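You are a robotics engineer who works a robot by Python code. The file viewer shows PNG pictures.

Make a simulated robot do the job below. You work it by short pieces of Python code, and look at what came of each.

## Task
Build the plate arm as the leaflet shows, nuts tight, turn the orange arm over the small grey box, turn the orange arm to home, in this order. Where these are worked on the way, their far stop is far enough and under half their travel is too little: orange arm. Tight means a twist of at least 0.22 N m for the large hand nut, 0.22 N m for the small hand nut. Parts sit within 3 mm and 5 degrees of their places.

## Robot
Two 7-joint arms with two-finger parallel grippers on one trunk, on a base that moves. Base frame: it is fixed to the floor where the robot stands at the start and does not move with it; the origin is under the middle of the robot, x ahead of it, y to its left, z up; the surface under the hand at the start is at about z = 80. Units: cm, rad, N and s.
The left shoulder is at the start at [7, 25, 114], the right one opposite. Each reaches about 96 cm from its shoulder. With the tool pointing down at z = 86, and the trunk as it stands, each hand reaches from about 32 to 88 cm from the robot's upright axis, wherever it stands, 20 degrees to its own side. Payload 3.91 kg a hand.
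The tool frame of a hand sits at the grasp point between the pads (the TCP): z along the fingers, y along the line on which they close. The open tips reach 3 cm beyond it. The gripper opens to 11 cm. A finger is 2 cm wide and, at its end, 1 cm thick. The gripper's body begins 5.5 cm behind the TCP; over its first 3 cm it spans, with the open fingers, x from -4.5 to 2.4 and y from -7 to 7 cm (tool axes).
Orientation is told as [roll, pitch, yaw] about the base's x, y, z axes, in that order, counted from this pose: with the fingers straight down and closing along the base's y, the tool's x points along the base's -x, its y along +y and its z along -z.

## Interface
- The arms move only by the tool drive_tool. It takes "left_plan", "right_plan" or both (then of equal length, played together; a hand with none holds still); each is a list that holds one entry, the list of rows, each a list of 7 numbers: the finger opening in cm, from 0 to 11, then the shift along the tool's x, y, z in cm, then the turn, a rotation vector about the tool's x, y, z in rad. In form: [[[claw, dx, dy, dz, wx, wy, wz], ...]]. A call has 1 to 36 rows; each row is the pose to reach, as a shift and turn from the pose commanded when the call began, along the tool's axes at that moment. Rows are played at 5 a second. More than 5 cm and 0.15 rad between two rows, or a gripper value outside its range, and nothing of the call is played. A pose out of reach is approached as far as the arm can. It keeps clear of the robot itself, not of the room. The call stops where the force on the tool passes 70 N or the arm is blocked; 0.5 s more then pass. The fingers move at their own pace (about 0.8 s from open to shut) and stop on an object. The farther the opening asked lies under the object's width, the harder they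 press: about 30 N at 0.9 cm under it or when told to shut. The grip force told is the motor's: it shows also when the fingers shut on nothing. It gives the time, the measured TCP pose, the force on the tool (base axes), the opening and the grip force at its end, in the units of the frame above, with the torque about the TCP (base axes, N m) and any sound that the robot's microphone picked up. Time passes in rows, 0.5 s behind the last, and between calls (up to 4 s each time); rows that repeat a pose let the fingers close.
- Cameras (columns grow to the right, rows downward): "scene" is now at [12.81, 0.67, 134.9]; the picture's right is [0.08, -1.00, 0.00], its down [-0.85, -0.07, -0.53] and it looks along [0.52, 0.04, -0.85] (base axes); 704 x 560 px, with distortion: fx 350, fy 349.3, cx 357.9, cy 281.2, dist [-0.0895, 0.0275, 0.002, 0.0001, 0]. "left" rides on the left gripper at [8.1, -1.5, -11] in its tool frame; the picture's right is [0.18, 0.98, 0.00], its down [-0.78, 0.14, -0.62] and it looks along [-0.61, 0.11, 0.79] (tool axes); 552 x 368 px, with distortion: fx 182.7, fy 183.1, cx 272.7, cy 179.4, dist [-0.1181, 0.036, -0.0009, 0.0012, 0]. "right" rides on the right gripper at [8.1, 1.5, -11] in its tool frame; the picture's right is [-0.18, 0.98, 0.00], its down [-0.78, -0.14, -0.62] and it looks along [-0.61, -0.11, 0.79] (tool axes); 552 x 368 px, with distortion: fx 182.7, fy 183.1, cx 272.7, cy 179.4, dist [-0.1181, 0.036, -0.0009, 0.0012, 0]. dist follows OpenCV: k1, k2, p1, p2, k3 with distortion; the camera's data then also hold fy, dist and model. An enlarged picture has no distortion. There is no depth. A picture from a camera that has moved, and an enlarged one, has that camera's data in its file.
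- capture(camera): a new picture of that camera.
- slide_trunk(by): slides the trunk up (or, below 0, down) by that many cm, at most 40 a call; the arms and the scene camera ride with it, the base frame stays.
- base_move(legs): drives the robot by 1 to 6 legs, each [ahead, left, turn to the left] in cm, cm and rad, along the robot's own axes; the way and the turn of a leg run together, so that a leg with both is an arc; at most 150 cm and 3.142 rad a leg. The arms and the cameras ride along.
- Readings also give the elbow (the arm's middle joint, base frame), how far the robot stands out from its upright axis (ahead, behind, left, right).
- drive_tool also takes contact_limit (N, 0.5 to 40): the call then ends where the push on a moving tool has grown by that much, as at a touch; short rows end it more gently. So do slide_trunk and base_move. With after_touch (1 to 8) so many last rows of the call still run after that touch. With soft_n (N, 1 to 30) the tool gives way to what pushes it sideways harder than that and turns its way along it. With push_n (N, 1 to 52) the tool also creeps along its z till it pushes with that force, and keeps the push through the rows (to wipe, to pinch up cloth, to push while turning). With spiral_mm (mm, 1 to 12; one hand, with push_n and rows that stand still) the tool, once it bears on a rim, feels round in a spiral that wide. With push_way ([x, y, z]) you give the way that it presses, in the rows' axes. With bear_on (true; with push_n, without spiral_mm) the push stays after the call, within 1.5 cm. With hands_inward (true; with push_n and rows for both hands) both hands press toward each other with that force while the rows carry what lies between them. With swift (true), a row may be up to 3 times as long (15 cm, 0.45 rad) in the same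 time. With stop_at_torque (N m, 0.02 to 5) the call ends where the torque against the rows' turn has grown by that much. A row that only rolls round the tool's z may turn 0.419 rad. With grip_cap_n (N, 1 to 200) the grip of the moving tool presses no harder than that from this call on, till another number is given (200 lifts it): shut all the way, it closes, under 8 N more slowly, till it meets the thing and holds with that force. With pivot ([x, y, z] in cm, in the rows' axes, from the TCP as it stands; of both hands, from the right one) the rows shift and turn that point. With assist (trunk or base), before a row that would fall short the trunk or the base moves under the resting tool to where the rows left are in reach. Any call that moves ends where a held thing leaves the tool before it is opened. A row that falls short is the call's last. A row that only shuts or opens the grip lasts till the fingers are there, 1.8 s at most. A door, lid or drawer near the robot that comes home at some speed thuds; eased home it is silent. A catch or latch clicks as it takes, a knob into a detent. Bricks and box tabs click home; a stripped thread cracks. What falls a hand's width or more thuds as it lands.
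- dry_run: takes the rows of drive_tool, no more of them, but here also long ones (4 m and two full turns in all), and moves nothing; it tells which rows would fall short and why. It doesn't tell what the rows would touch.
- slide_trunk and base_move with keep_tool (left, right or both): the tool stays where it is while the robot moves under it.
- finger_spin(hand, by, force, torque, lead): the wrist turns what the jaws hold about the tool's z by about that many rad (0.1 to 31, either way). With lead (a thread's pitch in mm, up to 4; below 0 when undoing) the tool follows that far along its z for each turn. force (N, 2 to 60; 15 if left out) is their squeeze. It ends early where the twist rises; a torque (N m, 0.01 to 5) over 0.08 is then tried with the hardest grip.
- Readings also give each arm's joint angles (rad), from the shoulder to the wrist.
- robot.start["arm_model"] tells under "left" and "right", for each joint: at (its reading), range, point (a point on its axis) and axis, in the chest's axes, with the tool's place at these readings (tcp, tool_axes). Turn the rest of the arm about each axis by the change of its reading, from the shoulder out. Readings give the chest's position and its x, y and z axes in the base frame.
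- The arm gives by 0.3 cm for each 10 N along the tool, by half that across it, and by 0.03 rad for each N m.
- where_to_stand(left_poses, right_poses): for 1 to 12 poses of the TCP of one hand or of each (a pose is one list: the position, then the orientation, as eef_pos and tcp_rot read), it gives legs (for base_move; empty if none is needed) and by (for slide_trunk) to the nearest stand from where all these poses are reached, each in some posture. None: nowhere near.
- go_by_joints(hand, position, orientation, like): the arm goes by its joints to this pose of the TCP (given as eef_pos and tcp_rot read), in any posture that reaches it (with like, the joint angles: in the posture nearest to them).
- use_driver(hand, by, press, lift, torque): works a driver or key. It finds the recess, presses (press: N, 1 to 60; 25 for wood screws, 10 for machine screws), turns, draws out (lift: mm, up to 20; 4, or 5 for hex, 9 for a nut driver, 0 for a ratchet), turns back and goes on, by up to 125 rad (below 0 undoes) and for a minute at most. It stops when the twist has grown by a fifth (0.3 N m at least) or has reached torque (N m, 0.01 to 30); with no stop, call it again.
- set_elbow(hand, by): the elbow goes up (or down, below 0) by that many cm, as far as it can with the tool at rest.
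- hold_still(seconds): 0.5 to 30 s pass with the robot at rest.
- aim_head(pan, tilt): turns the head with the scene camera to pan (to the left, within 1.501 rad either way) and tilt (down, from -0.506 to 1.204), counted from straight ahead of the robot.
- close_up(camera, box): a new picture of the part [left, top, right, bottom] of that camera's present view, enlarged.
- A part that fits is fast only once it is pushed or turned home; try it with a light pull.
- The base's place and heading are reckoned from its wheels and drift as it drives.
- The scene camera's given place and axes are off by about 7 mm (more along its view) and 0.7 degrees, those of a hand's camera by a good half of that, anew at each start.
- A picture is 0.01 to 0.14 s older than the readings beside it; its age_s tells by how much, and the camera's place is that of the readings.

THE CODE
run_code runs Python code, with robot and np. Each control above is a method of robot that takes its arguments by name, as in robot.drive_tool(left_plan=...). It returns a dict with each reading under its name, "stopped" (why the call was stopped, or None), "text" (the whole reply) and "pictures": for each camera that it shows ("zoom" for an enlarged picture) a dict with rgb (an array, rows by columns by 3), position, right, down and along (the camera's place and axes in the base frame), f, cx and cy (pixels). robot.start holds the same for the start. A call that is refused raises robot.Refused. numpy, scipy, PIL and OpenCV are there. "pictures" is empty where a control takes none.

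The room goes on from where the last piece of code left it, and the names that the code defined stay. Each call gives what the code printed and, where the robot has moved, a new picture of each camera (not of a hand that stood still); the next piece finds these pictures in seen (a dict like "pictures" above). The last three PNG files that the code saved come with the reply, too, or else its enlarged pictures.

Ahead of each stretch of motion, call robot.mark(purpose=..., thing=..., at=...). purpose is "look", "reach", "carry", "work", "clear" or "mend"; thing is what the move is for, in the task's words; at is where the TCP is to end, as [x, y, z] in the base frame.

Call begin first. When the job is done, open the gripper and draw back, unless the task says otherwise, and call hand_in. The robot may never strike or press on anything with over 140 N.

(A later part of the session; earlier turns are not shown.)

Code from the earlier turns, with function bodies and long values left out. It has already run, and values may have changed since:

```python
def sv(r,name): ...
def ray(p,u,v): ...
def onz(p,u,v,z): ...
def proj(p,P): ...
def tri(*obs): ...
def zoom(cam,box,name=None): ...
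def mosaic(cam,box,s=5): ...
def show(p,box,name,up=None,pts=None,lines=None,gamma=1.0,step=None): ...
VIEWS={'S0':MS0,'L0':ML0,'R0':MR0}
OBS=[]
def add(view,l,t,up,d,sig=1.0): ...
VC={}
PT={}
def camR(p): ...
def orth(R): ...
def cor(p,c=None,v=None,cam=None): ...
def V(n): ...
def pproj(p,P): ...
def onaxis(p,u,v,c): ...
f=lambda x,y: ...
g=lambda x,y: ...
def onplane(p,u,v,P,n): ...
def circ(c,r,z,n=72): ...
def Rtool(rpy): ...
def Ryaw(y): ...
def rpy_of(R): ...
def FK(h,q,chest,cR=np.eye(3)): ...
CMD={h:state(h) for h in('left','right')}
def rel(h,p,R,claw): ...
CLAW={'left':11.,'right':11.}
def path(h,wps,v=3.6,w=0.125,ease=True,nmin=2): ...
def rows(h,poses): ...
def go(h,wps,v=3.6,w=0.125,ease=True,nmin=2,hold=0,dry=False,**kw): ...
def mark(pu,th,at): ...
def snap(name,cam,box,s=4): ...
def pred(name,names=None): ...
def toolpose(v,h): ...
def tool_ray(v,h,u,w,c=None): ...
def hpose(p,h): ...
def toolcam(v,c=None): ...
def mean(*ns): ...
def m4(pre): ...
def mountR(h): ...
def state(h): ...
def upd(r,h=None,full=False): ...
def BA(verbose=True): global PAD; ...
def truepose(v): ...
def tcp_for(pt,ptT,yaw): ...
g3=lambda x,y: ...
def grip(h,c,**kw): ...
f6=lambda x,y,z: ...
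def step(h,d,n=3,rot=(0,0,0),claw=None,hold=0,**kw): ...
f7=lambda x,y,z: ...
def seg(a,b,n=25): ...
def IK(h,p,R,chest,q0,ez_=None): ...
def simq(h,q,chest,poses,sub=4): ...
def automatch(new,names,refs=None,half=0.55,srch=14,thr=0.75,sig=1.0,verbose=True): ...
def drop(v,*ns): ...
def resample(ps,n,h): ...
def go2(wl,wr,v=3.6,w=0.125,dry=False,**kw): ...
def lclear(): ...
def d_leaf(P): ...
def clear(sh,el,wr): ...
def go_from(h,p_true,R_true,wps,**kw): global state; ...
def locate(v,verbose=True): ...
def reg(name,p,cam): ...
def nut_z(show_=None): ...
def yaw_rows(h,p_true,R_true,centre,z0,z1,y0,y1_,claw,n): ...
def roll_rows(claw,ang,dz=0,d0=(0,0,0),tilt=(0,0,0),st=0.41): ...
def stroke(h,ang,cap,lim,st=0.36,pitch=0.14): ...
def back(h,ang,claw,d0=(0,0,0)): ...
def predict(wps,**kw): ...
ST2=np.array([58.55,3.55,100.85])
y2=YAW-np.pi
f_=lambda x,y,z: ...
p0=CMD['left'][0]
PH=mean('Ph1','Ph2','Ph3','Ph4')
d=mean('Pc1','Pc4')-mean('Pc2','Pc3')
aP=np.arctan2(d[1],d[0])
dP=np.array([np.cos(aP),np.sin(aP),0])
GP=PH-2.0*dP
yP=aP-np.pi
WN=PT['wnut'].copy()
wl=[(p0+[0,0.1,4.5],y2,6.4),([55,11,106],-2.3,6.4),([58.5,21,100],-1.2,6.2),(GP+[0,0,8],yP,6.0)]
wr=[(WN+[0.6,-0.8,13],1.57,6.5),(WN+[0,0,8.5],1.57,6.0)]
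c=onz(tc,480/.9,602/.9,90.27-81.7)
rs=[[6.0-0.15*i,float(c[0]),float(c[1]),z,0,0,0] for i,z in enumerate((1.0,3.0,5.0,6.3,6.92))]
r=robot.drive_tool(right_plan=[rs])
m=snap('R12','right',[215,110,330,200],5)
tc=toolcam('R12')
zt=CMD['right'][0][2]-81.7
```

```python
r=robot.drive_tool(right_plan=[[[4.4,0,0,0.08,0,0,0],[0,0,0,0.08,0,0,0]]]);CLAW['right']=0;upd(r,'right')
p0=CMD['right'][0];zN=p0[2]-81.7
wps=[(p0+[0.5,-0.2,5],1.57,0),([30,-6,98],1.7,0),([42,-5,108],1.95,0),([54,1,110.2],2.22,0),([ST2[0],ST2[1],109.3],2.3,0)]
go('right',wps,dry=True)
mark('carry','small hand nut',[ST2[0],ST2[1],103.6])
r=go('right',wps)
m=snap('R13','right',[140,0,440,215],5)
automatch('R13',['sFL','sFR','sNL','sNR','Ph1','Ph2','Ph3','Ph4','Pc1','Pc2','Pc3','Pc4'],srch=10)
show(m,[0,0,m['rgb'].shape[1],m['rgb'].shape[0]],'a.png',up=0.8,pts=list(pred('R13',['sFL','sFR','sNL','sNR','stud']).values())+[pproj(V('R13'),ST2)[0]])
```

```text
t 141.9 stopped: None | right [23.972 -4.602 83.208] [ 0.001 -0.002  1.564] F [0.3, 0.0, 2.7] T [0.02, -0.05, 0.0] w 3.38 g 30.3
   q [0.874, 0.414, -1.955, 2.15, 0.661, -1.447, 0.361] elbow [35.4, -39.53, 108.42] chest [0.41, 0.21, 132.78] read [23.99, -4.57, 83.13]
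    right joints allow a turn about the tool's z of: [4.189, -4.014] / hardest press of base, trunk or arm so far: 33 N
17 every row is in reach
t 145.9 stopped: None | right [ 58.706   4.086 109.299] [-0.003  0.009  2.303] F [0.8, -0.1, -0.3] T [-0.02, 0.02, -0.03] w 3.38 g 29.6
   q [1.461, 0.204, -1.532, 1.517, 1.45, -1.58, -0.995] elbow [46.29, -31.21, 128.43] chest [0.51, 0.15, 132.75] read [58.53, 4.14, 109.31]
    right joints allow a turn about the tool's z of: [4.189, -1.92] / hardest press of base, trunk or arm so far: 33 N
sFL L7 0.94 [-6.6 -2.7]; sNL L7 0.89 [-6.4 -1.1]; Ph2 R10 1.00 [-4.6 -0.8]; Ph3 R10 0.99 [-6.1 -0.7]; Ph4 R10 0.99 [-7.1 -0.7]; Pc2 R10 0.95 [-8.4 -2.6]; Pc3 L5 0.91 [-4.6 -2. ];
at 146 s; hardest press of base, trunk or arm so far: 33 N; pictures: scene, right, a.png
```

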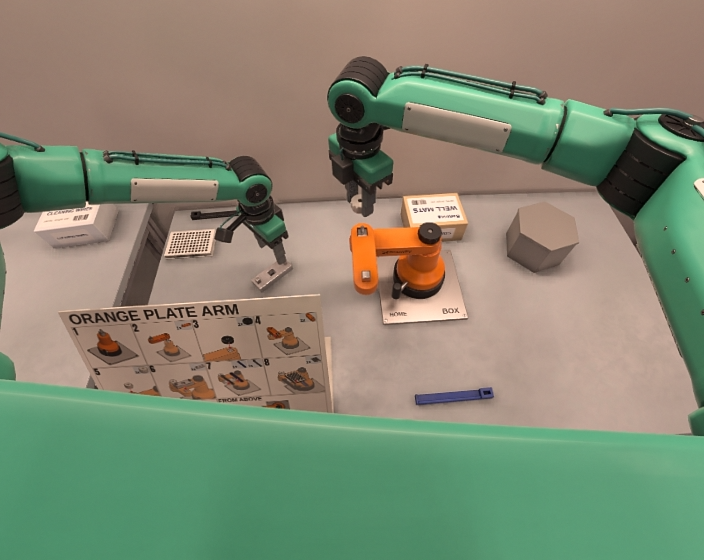

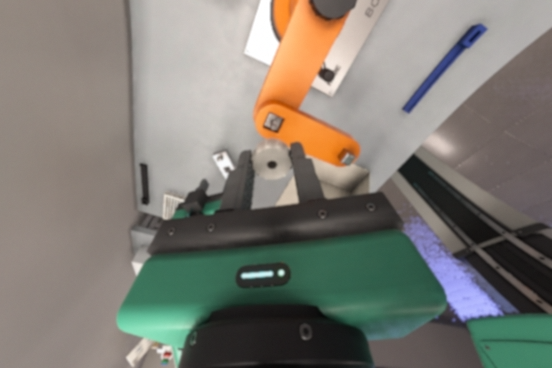

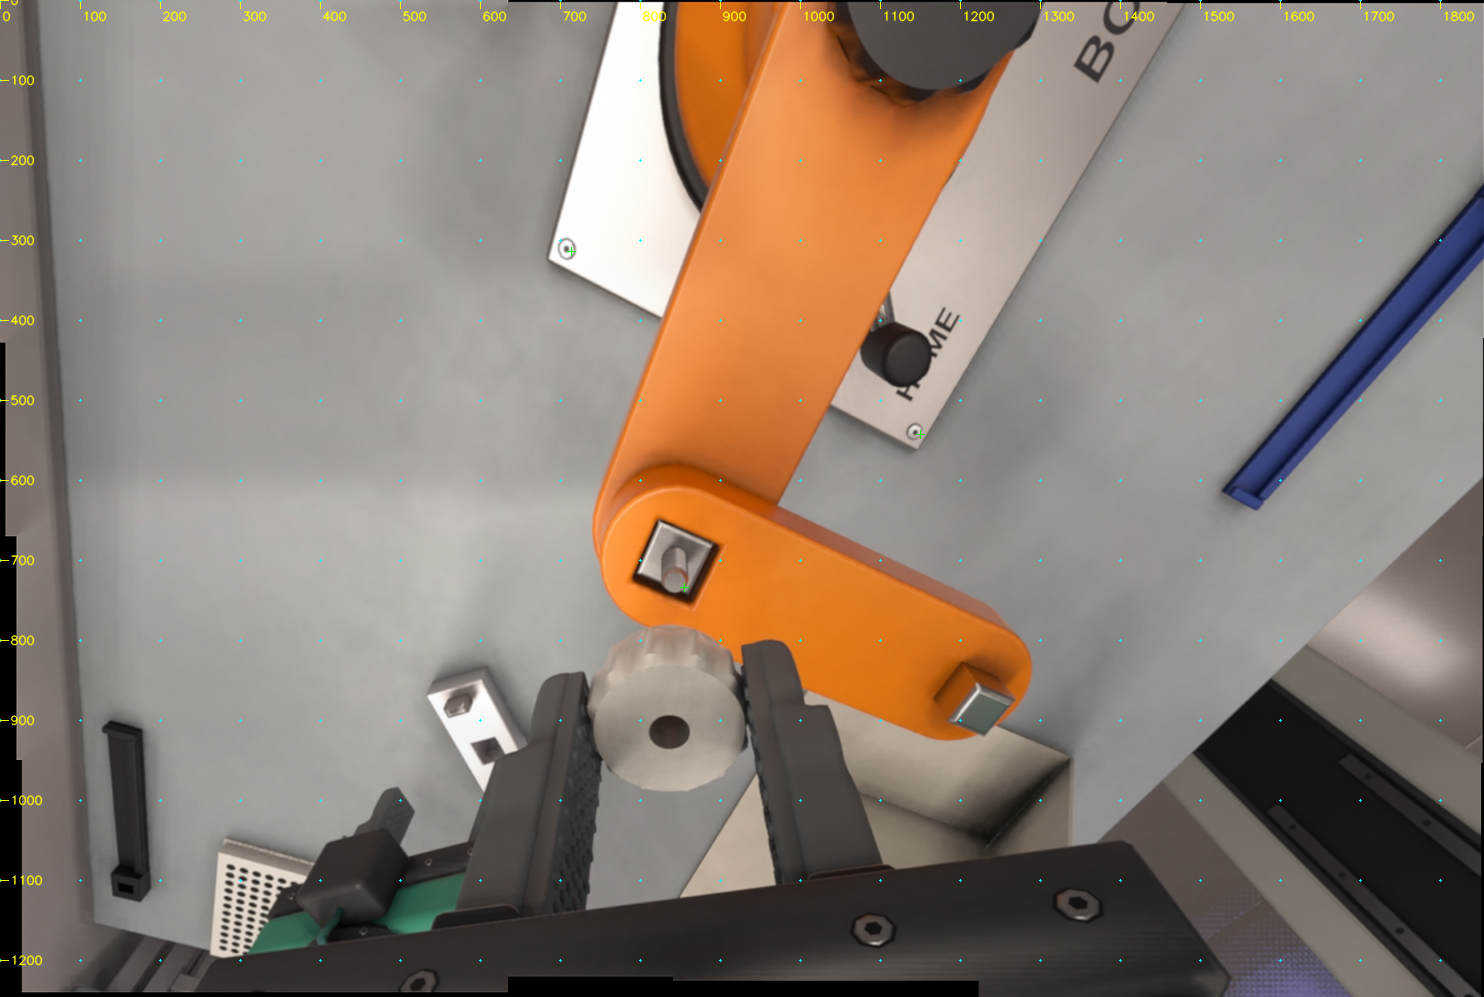

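```python
show(m,[740,620,960,1000],'a.png',up=2.8)
show(m,[1140,800,1310,940],'b.png',up=5)
ms=snap('S13','scene',[335,180,450,320],6);automatch('S13',['sFL','sFR','sNL','sNR','Ph1','Ph2'],srch=10);locate('S13')
show(ms,[100,100,550,850],'c.png',up=1.5)
```

```text
sFR Zt 0.96 [0.7 0.3]; sNL S10 0.96 [ 0.1 -0.1]; sNR S10 0.98 [0.3 1.4]; 
S13 res [-0.3  0.2  0.2  0.5  0.  -0.8] corr [-0.    -0.005  0.004] [ 0.006 -0.009 -0.023]
at 146 s; hardest press of base, trunk or arm so far: 33 N; pictures: a.png, b.png, c.png
```

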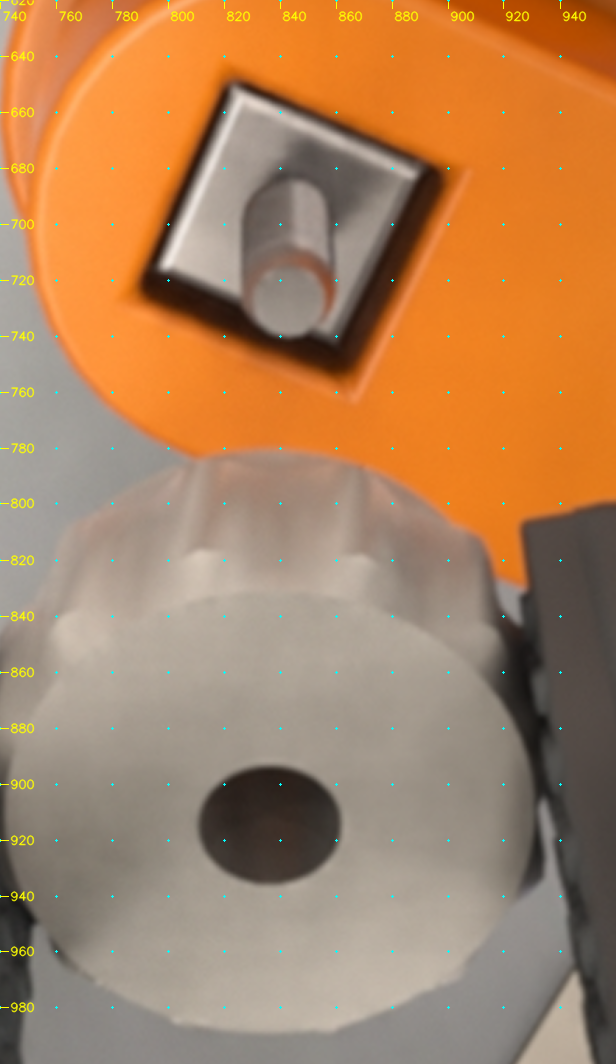

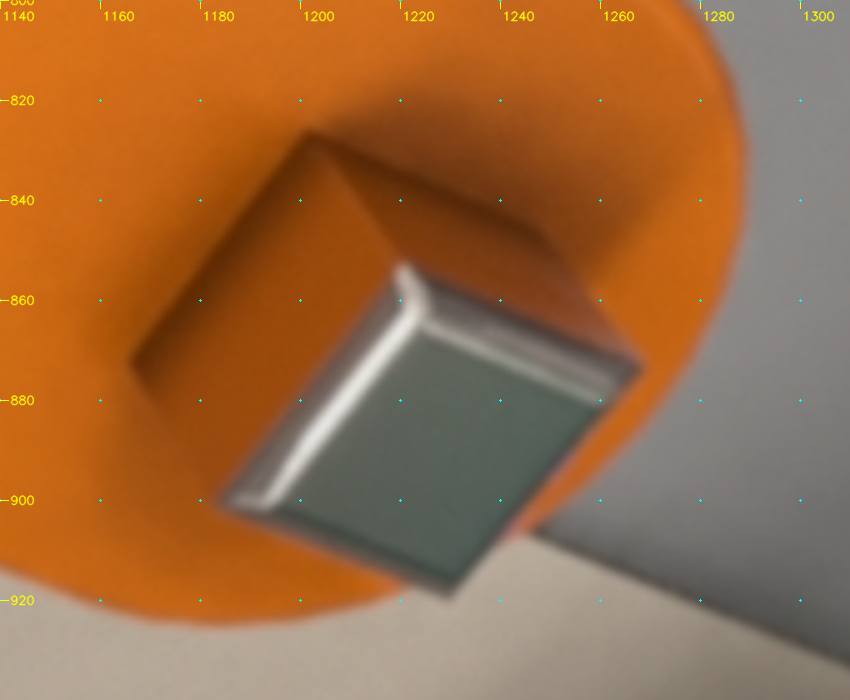

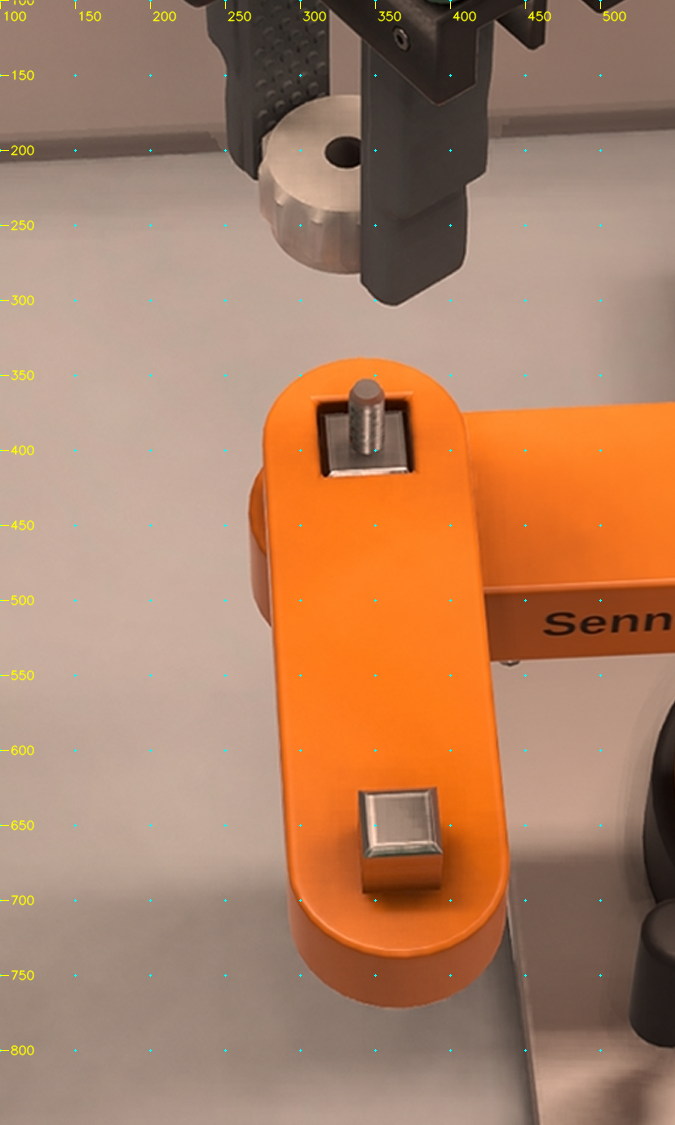

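```python
add('R13',740,620,2.8,dict(st2=(287,302)),1.0);add('S13',100,100,1.5,dict(st2=(366.5,391),sp3=(400.5,819)),0.8);add('R13',1140,800,5,dict(sp3=(435,449)),1.2)
for v in('Z1','Zt','S12','L4','L6','L7','L10','S11','R11'): OBS[:]=[o for o in OBS if o[0]!=v]
SD=BA(False);pt_,Rt_=truepose('R13');ST2=PT['st2'].copy();print(ST2,SD['st2'],PT['sp3'],'true',pt_,rpy_of(Rt_),'in tool',Rt_.T@(ST2-pt_))
tc=toolcam('R13');nT=onz(tc,740+270/2.8,620+825/2.8,1.5);print('nut',nT,np.linalg.norm(onz(tc,740+533/2.8,620+815/2.8,1.5)-nT),'bottom rim',onz(tc,740+278/2.8,620+449/2.8,3.2))
nB=np.array([nT[0],nT[1],3.2])
T=tcp_for(ST2+[0,0,0.45],nB,2.3);print(T)
r=go_from('right',pt_,Rt_,[(T,2.3,0)],v=2.0)
m=snap('R14','right',[200,0,440,215],5)
automatch('R14',['sFL','sNL','sp3','Pc2','Pc3','Ph2','Ph3'],refs=['R13'],srch=12);pt_,Rt_=locate('R14');print('stud in tool',Rt_.T@(ST2-pt_),nB)
ms=snap('S14','scene',[335,180,450,320],6);automatch('S14',['sFR','sNL','sNR','sp3'],refs=['S13'],srch=10);locate('S14')
show(ms,[200,200,500,500],'c.png',up=3,pts=pproj(V('S14'),[ST2,ST2+[0,0,pt_[2]-1.5-ST2[2]]]))
show(m,[0,0,m['rgb'].shape[1],m['rgb'].shape[0]],'a.png',up=0.7)
```

```text
[ 58.686   3.552 100.69 ] [0.057 0.053 0.121] [ 47.748   2.054 100.401] true [ 58.588   4.038 109.298] [0.001 0.009 2.305] in tool [0.352 0.247 8.612]
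nut [0.009 0.004 1.5  ] 1.590546870914786 bottom rim [1.624 0.35  3.2  ]
[ 58.683   3.561 104.34 ]
t 147.3 stopped: None | right [ 58.762   3.66  104.396] [ 0.001 -0.003  2.302] F [-0.2, 0.0, -0.6] T [-0.01, -0.05, 0.0] w 3.38 g 29.8
   q [1.389, 0.211, -1.566, 1.492, 1.396, -1.52, -1.019] elbow [46.07, -31.29, 125.48] chest [0.52, 0.15, 132.75] read [58.77, 3.65, 104.37]
    right joints allow a turn about the tool's z of: [4.189, -1.92] / hardest press of base, trunk or arm so far: 33 N
sFL R13 0.97 [-5.3  4.1]; sNL R13 0.98 [-4.3  5.3]; sp3 R13 0.89 [-3.1  7.7]; Pc2 R13 0.99 [-7.8  3.1]; Pc3 R13 1.00 [-4.   3.9]; Ph2 R13 1.00 [-4.   4.9]; Ph3 R13 1.00 [-5.5  4.9]; 
R14 res [ 0.4  0.   0.2 -0.3 -0.4 -0.3  2.7  1.2 -1.3  0.4 -0.9 -0.5  0.4 -0.5] corr [ 0.027 -0.12   0.094] [ 0.117  0.224 -0.001]
stud in tool [-0.007  0.022  3.541] [0.009 0.004 3.2  ]
sFR S13 0.96 [0.2 0. ]; sNL S13 0.95 [-0.1 -0.2]; sNR S13 0.98 [0.1 0.8]; 
S14 res [-0.1  0.1  0.1  0.4 -0.  -0.5] corr [ 0.001 -0.002  0.003] [ 0.001 -0.002 -0.013]
at 147 s; hardest press of base, trunk or arm so far: 33 N; pictures: scene, right, c.png, a.png
```

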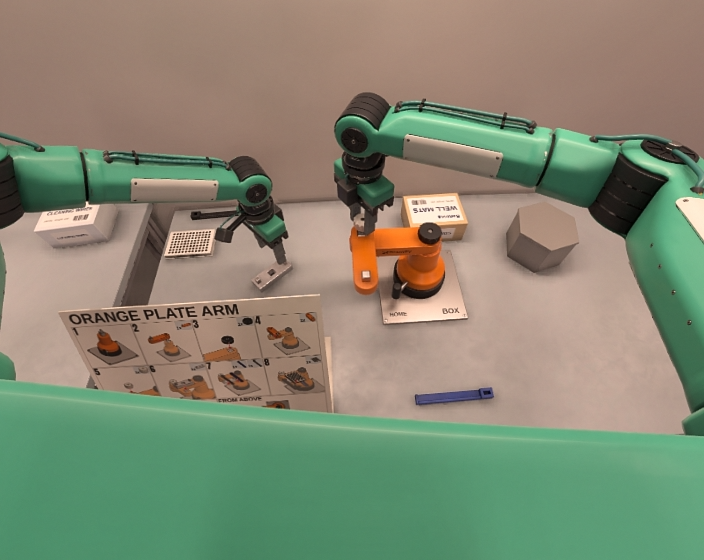

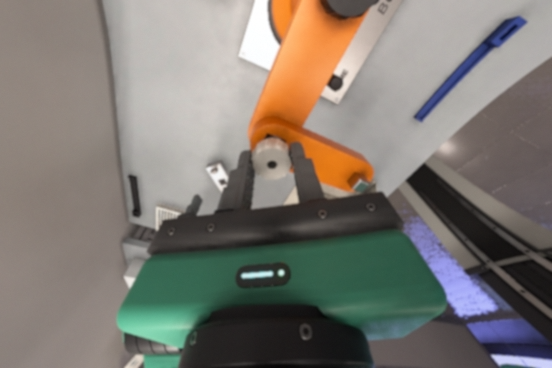

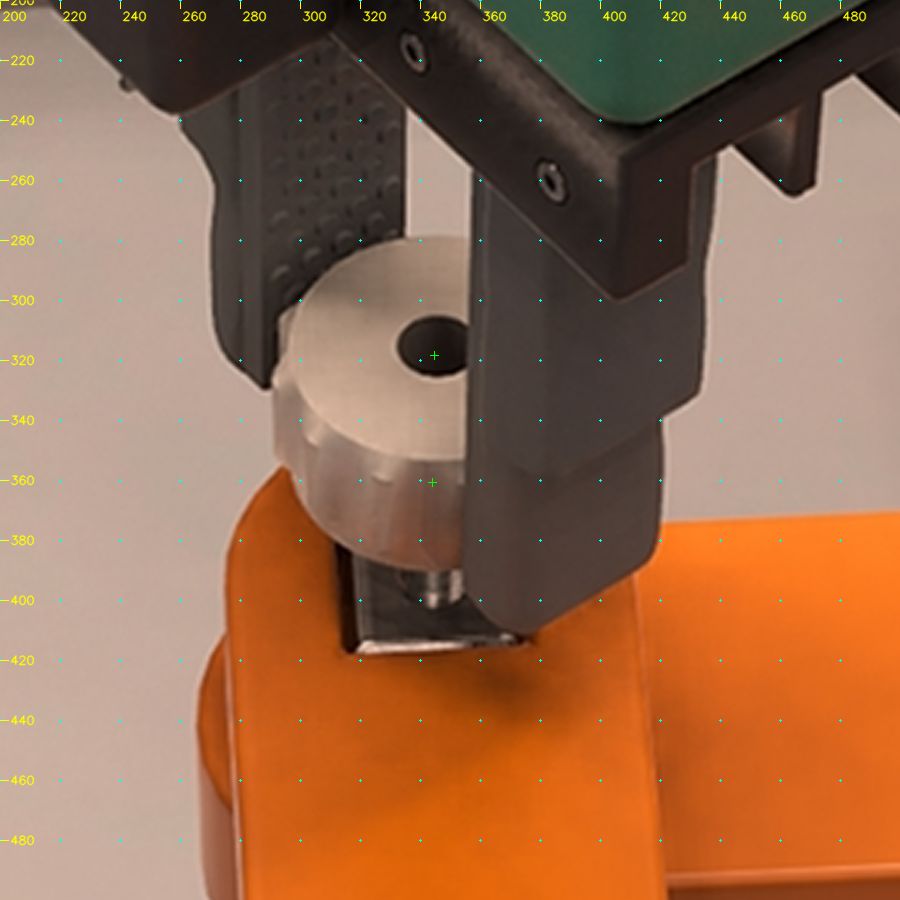

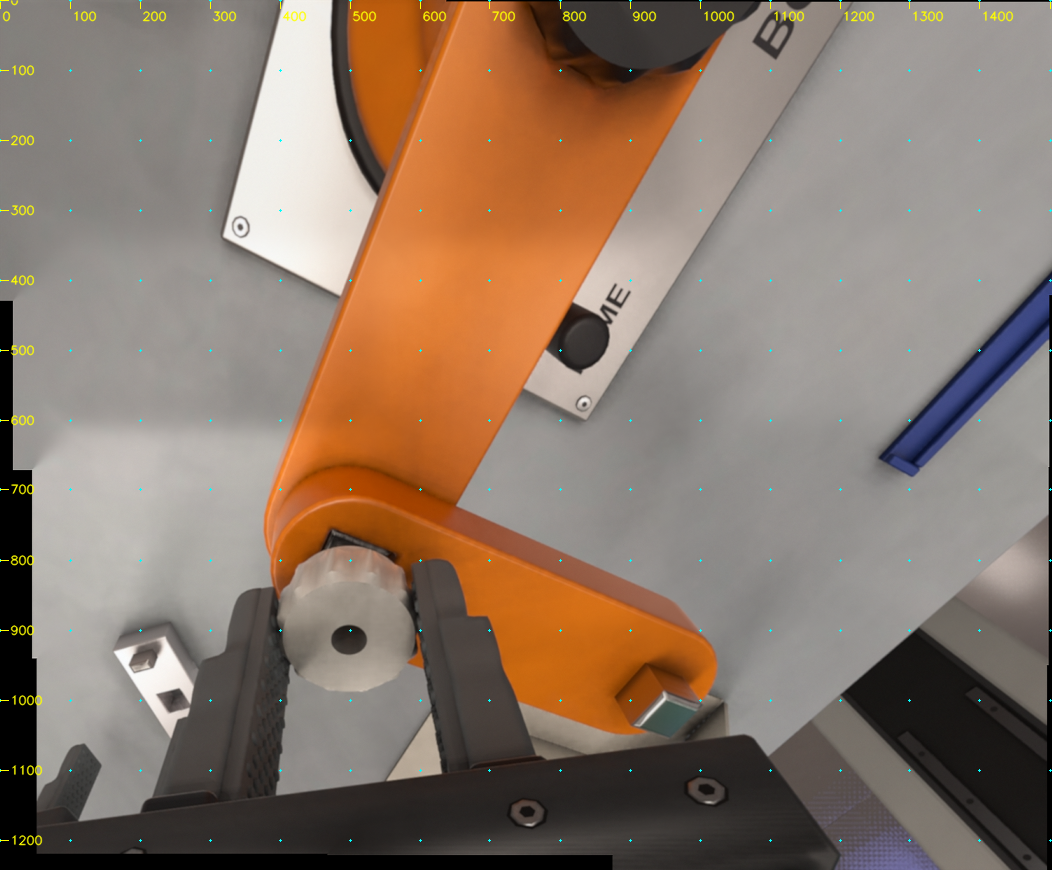

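```python
r=step('right',[0.0,0.0,1.35],n=8,contact_limit=4)
def nut2(name='a.png'):
    Z=zoom('scene',[310,190,420,278]);reg('Zt',Z,'scene');VC.pop('Zt',None)
    c=pproj(V('Zt'),ST2)[0]
    show(VIEWS['Zt'],[c[0]-90,c[1]-90,c[0]+90,c[1]+90],name,up=5,gamma=0.8,pts=pproj(V('Zt'),[[ST2[0],ST2[1],z] for z in(102,101.5,101,100.5)]))
nut2()
```

```text
t 148.6 stopped: stopped in row 4 (right hand): the force on the tool changed by as much as was asked; the commanded pose now lies on the row's line, as far along as the tool got | right [ 58.81    3.463 104.06 ] [ 0.001 -0.003  2.304] F [0.5, 0.6, 0.0] T [-0.01, 0.01, 0.03] w 3.38 g 30.1
   q [1.384, 0.215, -1.566, 1.492, 1.393, -1.518, -1.021] elbow [45.95, -31.8, 125.68] chest [0.51, 0.15, 132.75] read [58.83, 3.57, 103.98]
    right joints allow a turn about the tool's z of: [4.189, -1.92] / hardest press of base, trunk or arm so far: 33 N / stopped in row 4 (right hand): the force on the tool changed by as much as was asked; the commanded pose now lies on the row's line, as far along as the tool got
at 149 s; hardest press of base, trunk or arm so far: 33 N; pictures: scene, a.png
```

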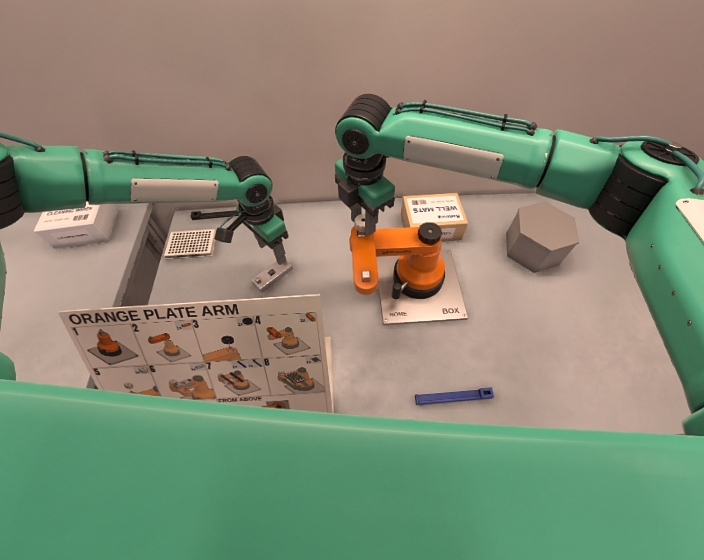

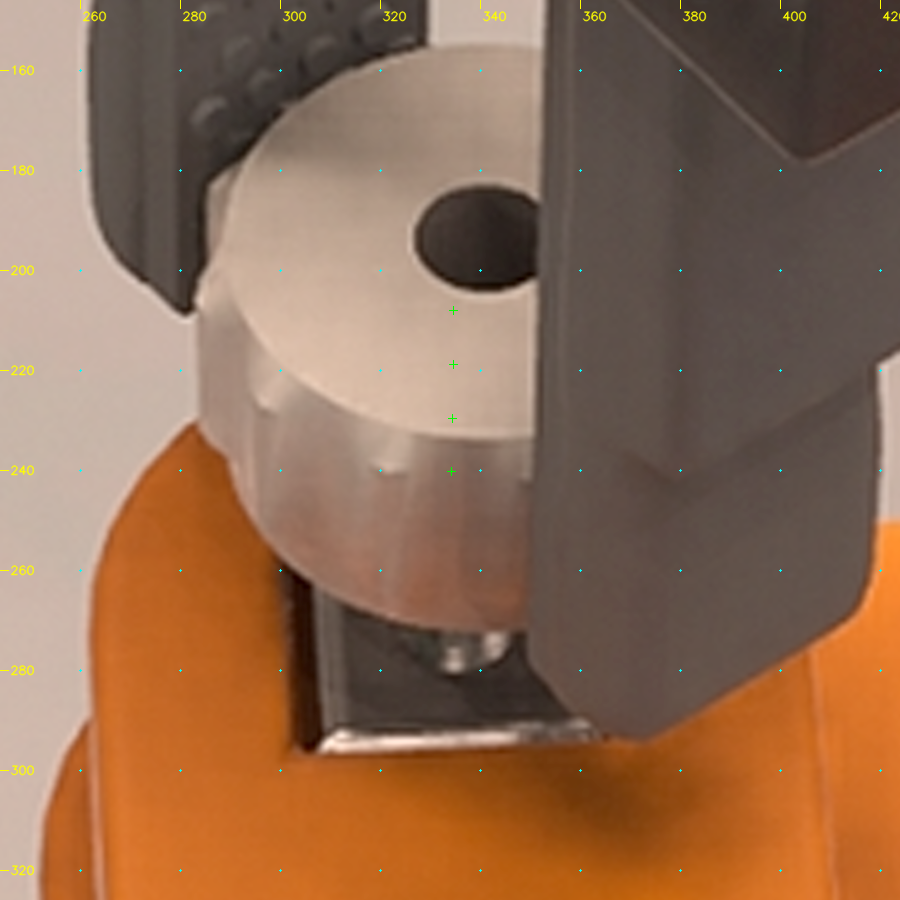

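```python
m=snap('R15','right',[200,0,440,215],5)
automatch('R15',['sFL','sNL','sp3','Pc2','Pc3','Ph2','Ph3'],refs=['R14'],srch=14);pt_,Rt_=locate('R15');print(pt_,'stud in tool',Rt_.T@(ST2-pt_),nB)
print(toolcam('R15')['position'])
show(m,[350,650,700,1020],'a.png',up=2.5);show(VIEWS['R14'],[350,650,700,1020],'b.png',up=2.5)
```

```text
sFL R14 0.98 [-6.   0.8]; sNL R14 0.98 [-4.4  0.7]; sp3 R14 0.99 [-2.9  0.9]; Pc2 R14 0.99 [-6.6  0.8]; Pc3 R14 1.00 [-2.7  1.7]; Ph2 R14 1.00 [-2.8  2.3]; Ph3 R14 1.00 [-4.1  2.5]; 
R15 res [ 0.4 -0.1  0.1 -0.3 -0.3 -0.1  2.6  1.  -1.4  0.4 -0.8 -0.4  0.4 -0.5] corr [ 0.033 -0.029  0.053] [0.04  0.155 0.148]
[ 58.747   3.426 103.995] stud in tool [-0.126 -0.054  3.305] [0.009 0.004 3.2  ]
[  8.484   1.445 -11.439]
at 149 s; hardest press of base, trunk or arm so far: 33 N; pictures: a.png, b.png
```

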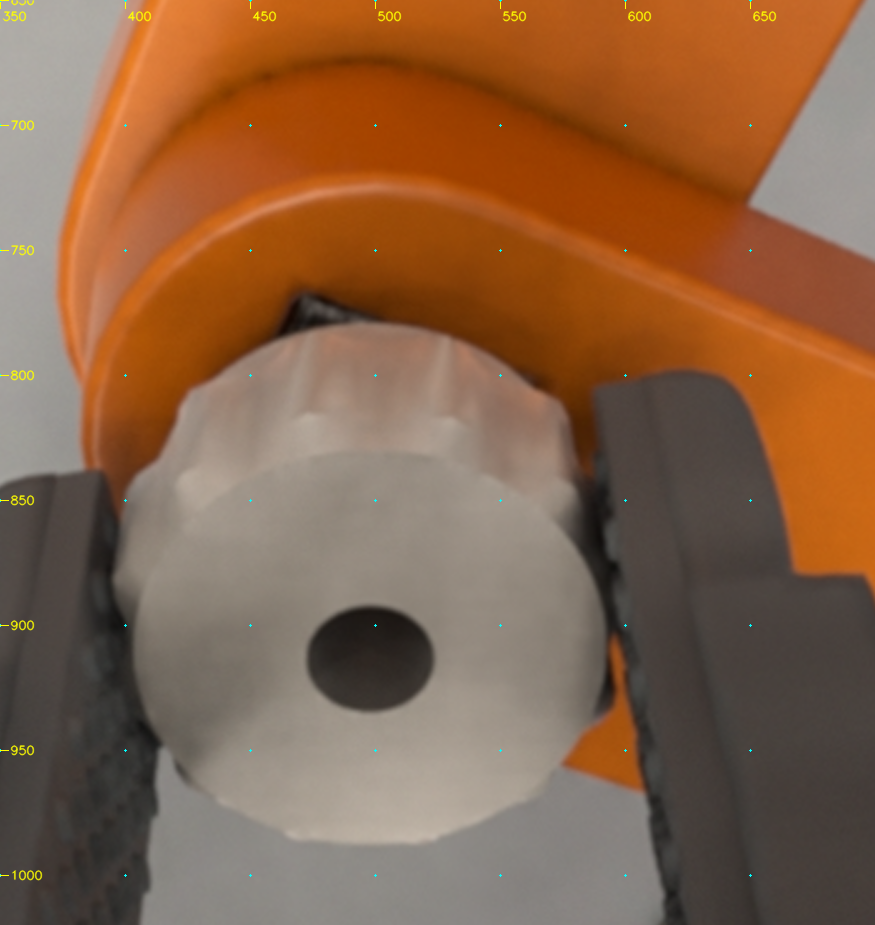

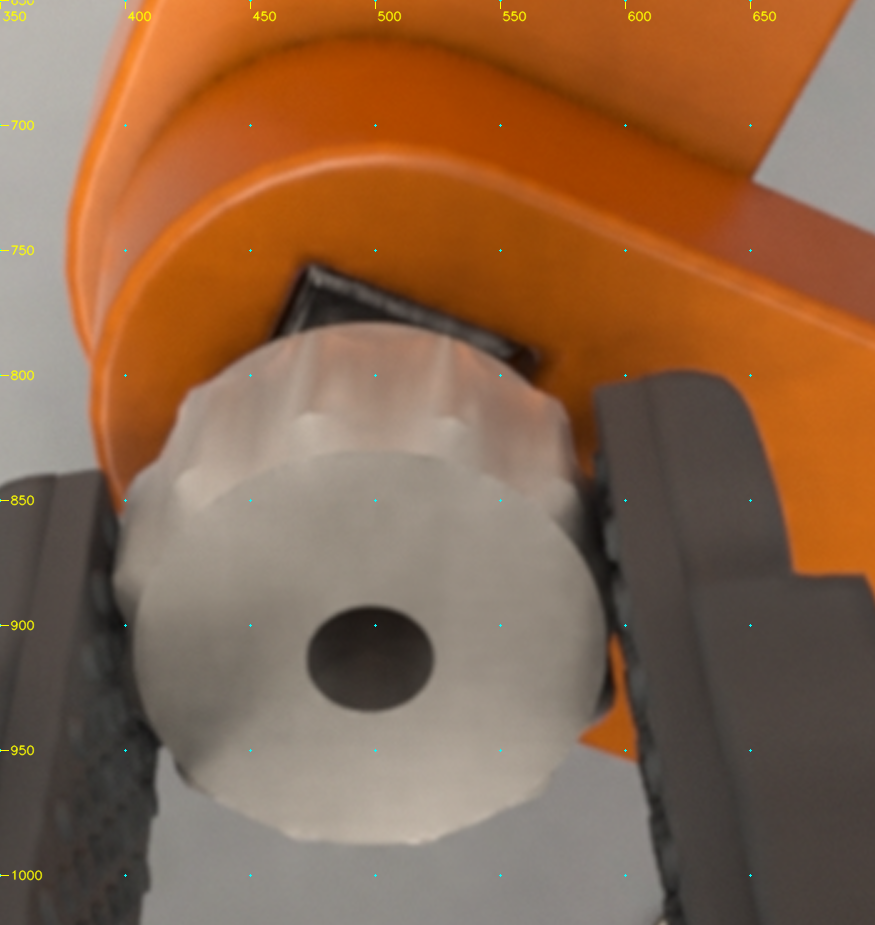

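```python
rs=[[0,-0.16,-0.07,z,0,0,0] for z in(-0.03,0.0,0.15,0.3,0.5,0.7,0.9,1.05)]
r=robot.drive_tool(right_plan=[rs],contact_limit=4);upd(r,'right')
nut2()
```

```text
t 150.7 stopped: None | right [ 58.706   3.616 103.112] [-0.    -0.004  2.303] F [-0.1, 0.4, 0.0] T [0.03, -0.01, 0.0] w 3.38 g 29.3
   q [1.37, 0.211, -1.573, 1.487, 1.379, -1.506, -1.023] elbow [45.78, -31.3, 124.74] chest [0.52, 0.16, 132.75] read [58.6, 3.55, 102.99]
    right joints allow a turn about the tool's z of: [4.189, -1.92] / hardest press of base, trunk or arm so far: 33 N
at 151 s; hardest press of base, trunk or arm so far: 33 N; pictures: scene, right, a.png
```

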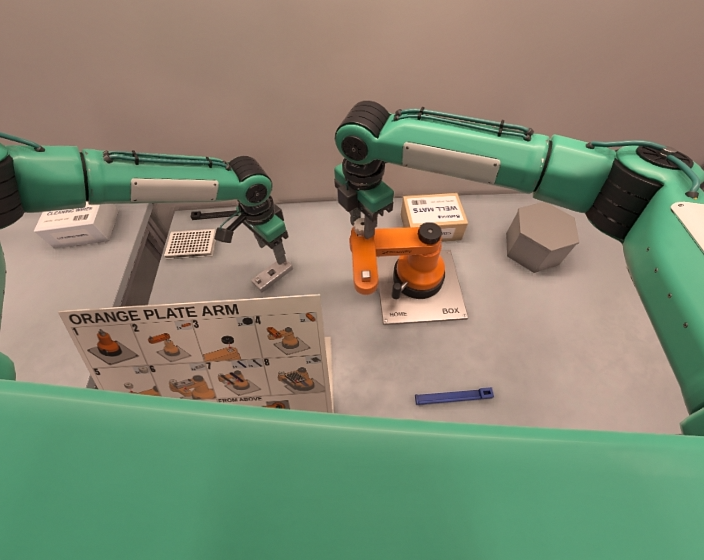

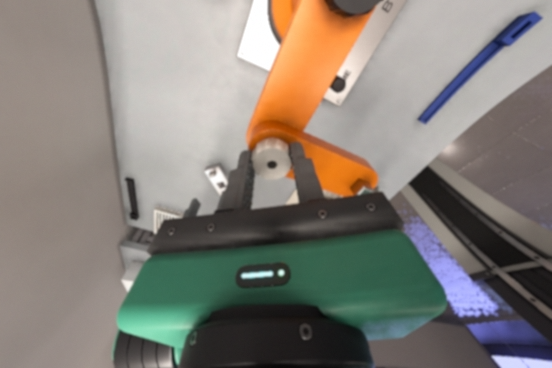

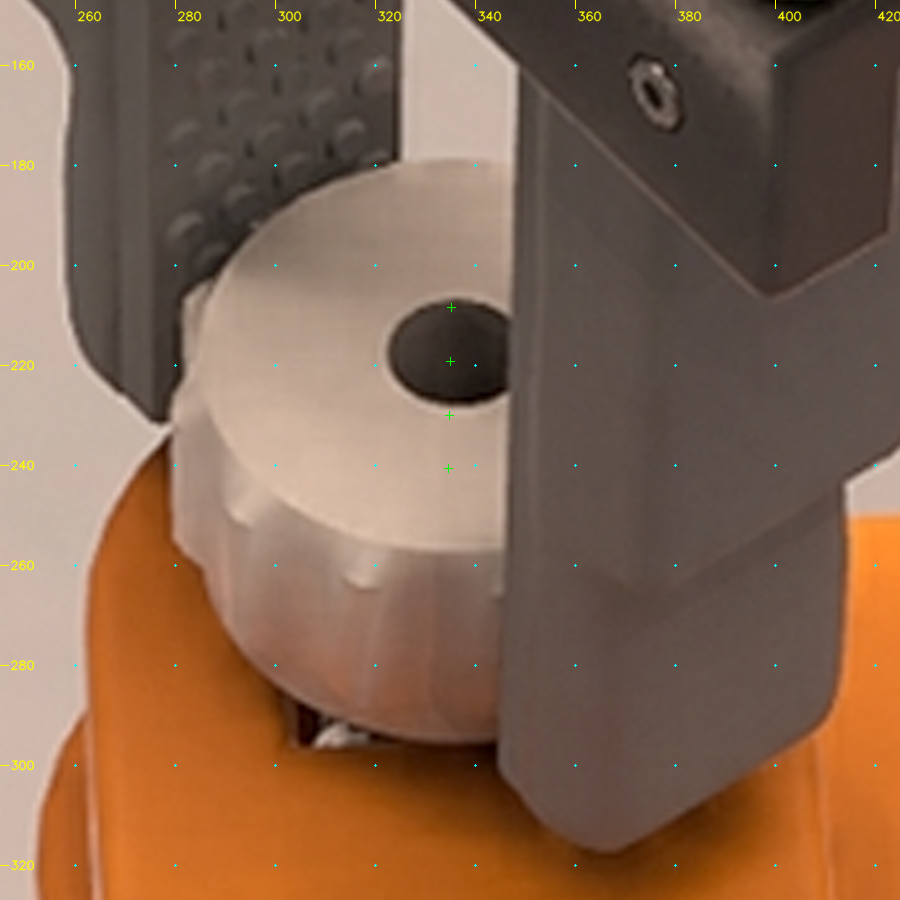

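```python
mark('work','small hand nut',[ST2[0],ST2[1],102.3])
rs=[[0,0,0,0,0,0,0]]+roll_rows(0,3.7,0,st=0.35)
r=robot.drive_tool(right_plan=[rs],push_n=4,stop_at_torque=0.15);upd(r,'right')
nut2()
```

```text
t 153.6 stopped: None | right [ 58.702   3.429 103.028] [-0.001  0.003 -1.404] F [-0.8, -2.3, 2.2] T [0.04, -0.06, 0.06] w 3.38 g 29.5
   q [1.066, 0.147, -1.161, 1.482, 1.025, -1.81, 2.566] elbow [41.95, -28.98, 114.1] chest [0.51, 0.04, 132.67] read [58.72, 3.56, 102.79]
    right joints allow a turn about the tool's z of: [0.524, -5.585] / hardest press of base, trunk or arm so far: 33 N
at 154 s; hardest press of base, trunk or arm so far: 33 N; pictures: scene, right, a.png
```

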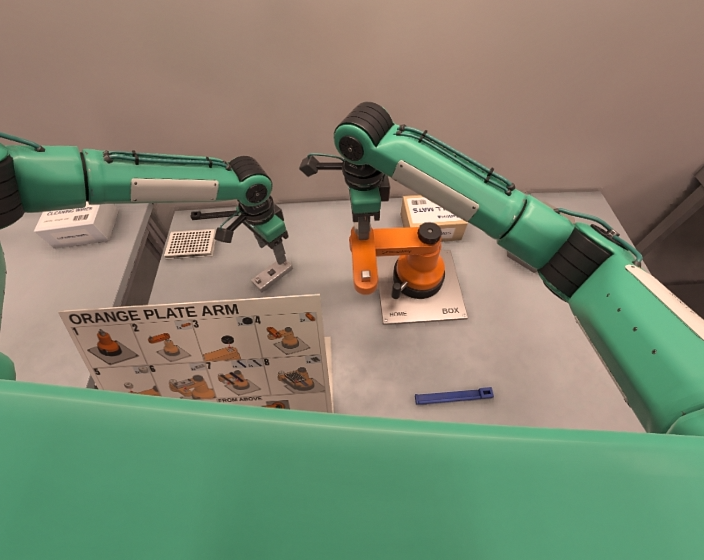

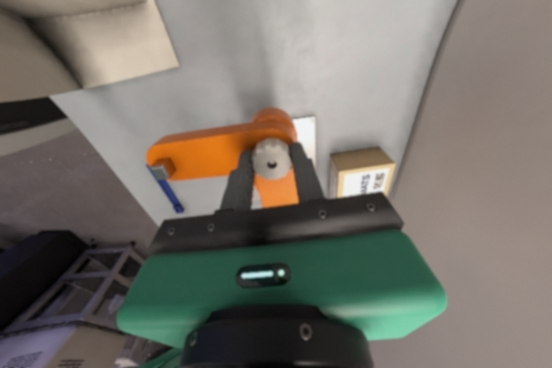

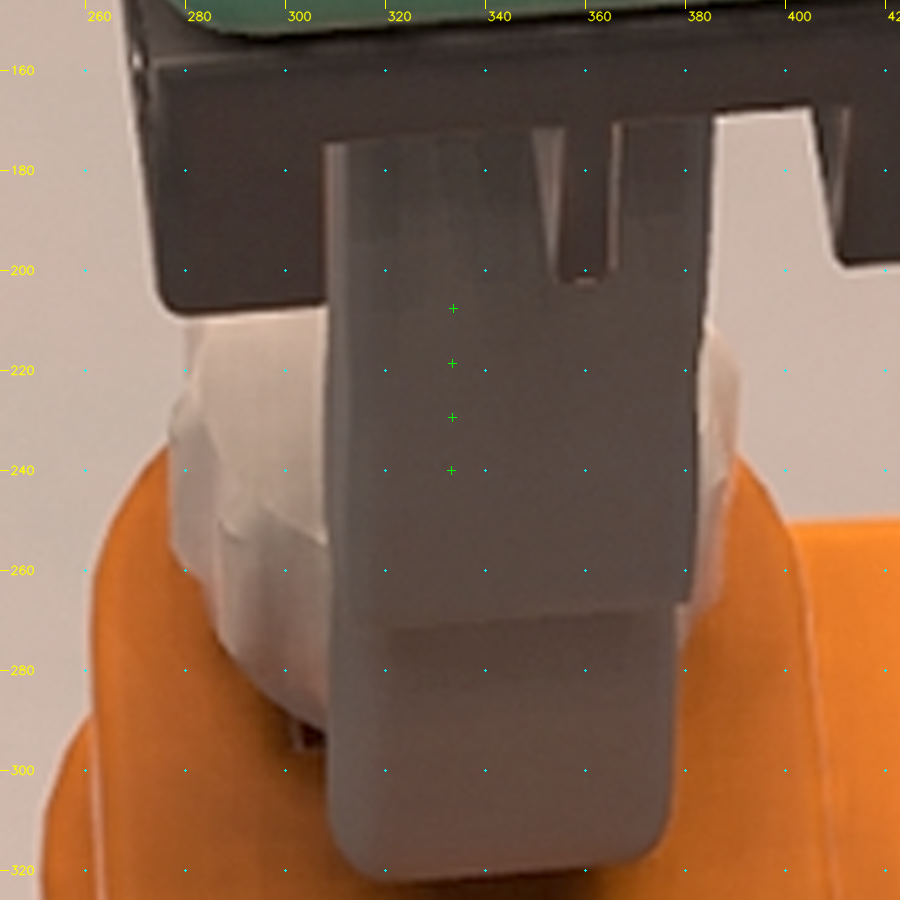

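```python
def cyc(n,d0=(0,0,0)):
    for i in range(n):
        r=back('right',5.25,5.0,d0 if i==0 else (0,0,0))
        if r['stopped']: return r
        r=stroke('right',5.25,15,0.11,st=0.36,pitch=0.12)
        if r['stopped'] or np.linalg.norm(r['right_wrist_force'])>9 or r['right_elbow'][2]<106: return r
    return r
r=cyc(2,(0,0,-0.1))
m=snap('R16','right',[225,115,320,195],5);tc=toolcam('R16')
show(m,[0,0,m['rgb'].shape[1],m['rgb'].shape[0]],'b.png',up=1.3,lines=[pproj(tc,circ([0,0],r_,1.5)) for r_ in(0.43,1.6)])
nut2()
```

```text
t 157.3 stopped: None | right [ 58.609   3.536 102.903] [-0.008 -0.    -2.432] F [-0.5, -0.5, -1.1] T [-0.04, 0.0, 0.0] w 4.96 g 0.0
   q [1.384, 0.209, -1.599, 1.482, 1.398, -1.482, -2.569] elbow [45.94, -31.3, 125.7] chest [0.64, 0.17, 132.89] read [58.64, 3.6, 102.7]
    right joints allow a turn about the tool's z of: [5.76, -0.349] / hardest press of base, trunk or arm so far: 33 N
t 161.8 stopped: None | right [ 58.747   3.61  102.692] [-0.     0.005 -1.404] F [1.1, 1.2, 0.0] T [0.02, -0.06, 0.01] w 3.29 g 14.9
   q [1.068, 0.15, -1.169, 1.484, 1.03, -1.803, 2.571] elbow [42.31, -29.14, 114.55] chest [0.63, 0.19, 132.77] read [58.74, 3.59, 102.66]
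    right joints allow a turn about the tool's z of: [0.524, -5.585] / hardest press of base, trunk or arm so far: 33 N
t 165.3 stopped: None | right [ 58.708   3.629 102.884] [-0.006  0.001 -2.431] F [0.2, 1.2, -0.2] T [-0.02, 0.0, 0.02] w 4.97 g 0.1
   q [1.395, 0.208, -1.607, 1.482, 1.405, -1.48, -2.569] elbow [46.28, -31.57, 125.3] chest [0.46, 0.1, 132.6] read [58.77, 3.6, 102.69]
    right joints allow a turn about the tool's z of: [5.76, -0.349] / hardest press of base, trunk or arm so far: 33 N
t 169.5 stopped: None | right [ 58.706   3.617 102.777] [ 0.002  0.005 -1.403] F [0.2, 5.1, 0.3] T [-0.01, -0.06, 0.02] w 3.39 g 12.5
   q [1.084, 0.157, -1.19, 1.484, 1.051, -1.785, 2.574] elbow [42.66, -29.15, 114.67] chest [0.59, 0.32, 132.64] read [58.68, 3.62, 102.58]
    right joints allow a turn about the tool's z of: [0.524, -5.585] / hardest press of base, trunk or arm so far: 33 N
at 170 s; hardest press of base, trunk or arm so far: 33 N; pictures: scene, b.png, a.png
```

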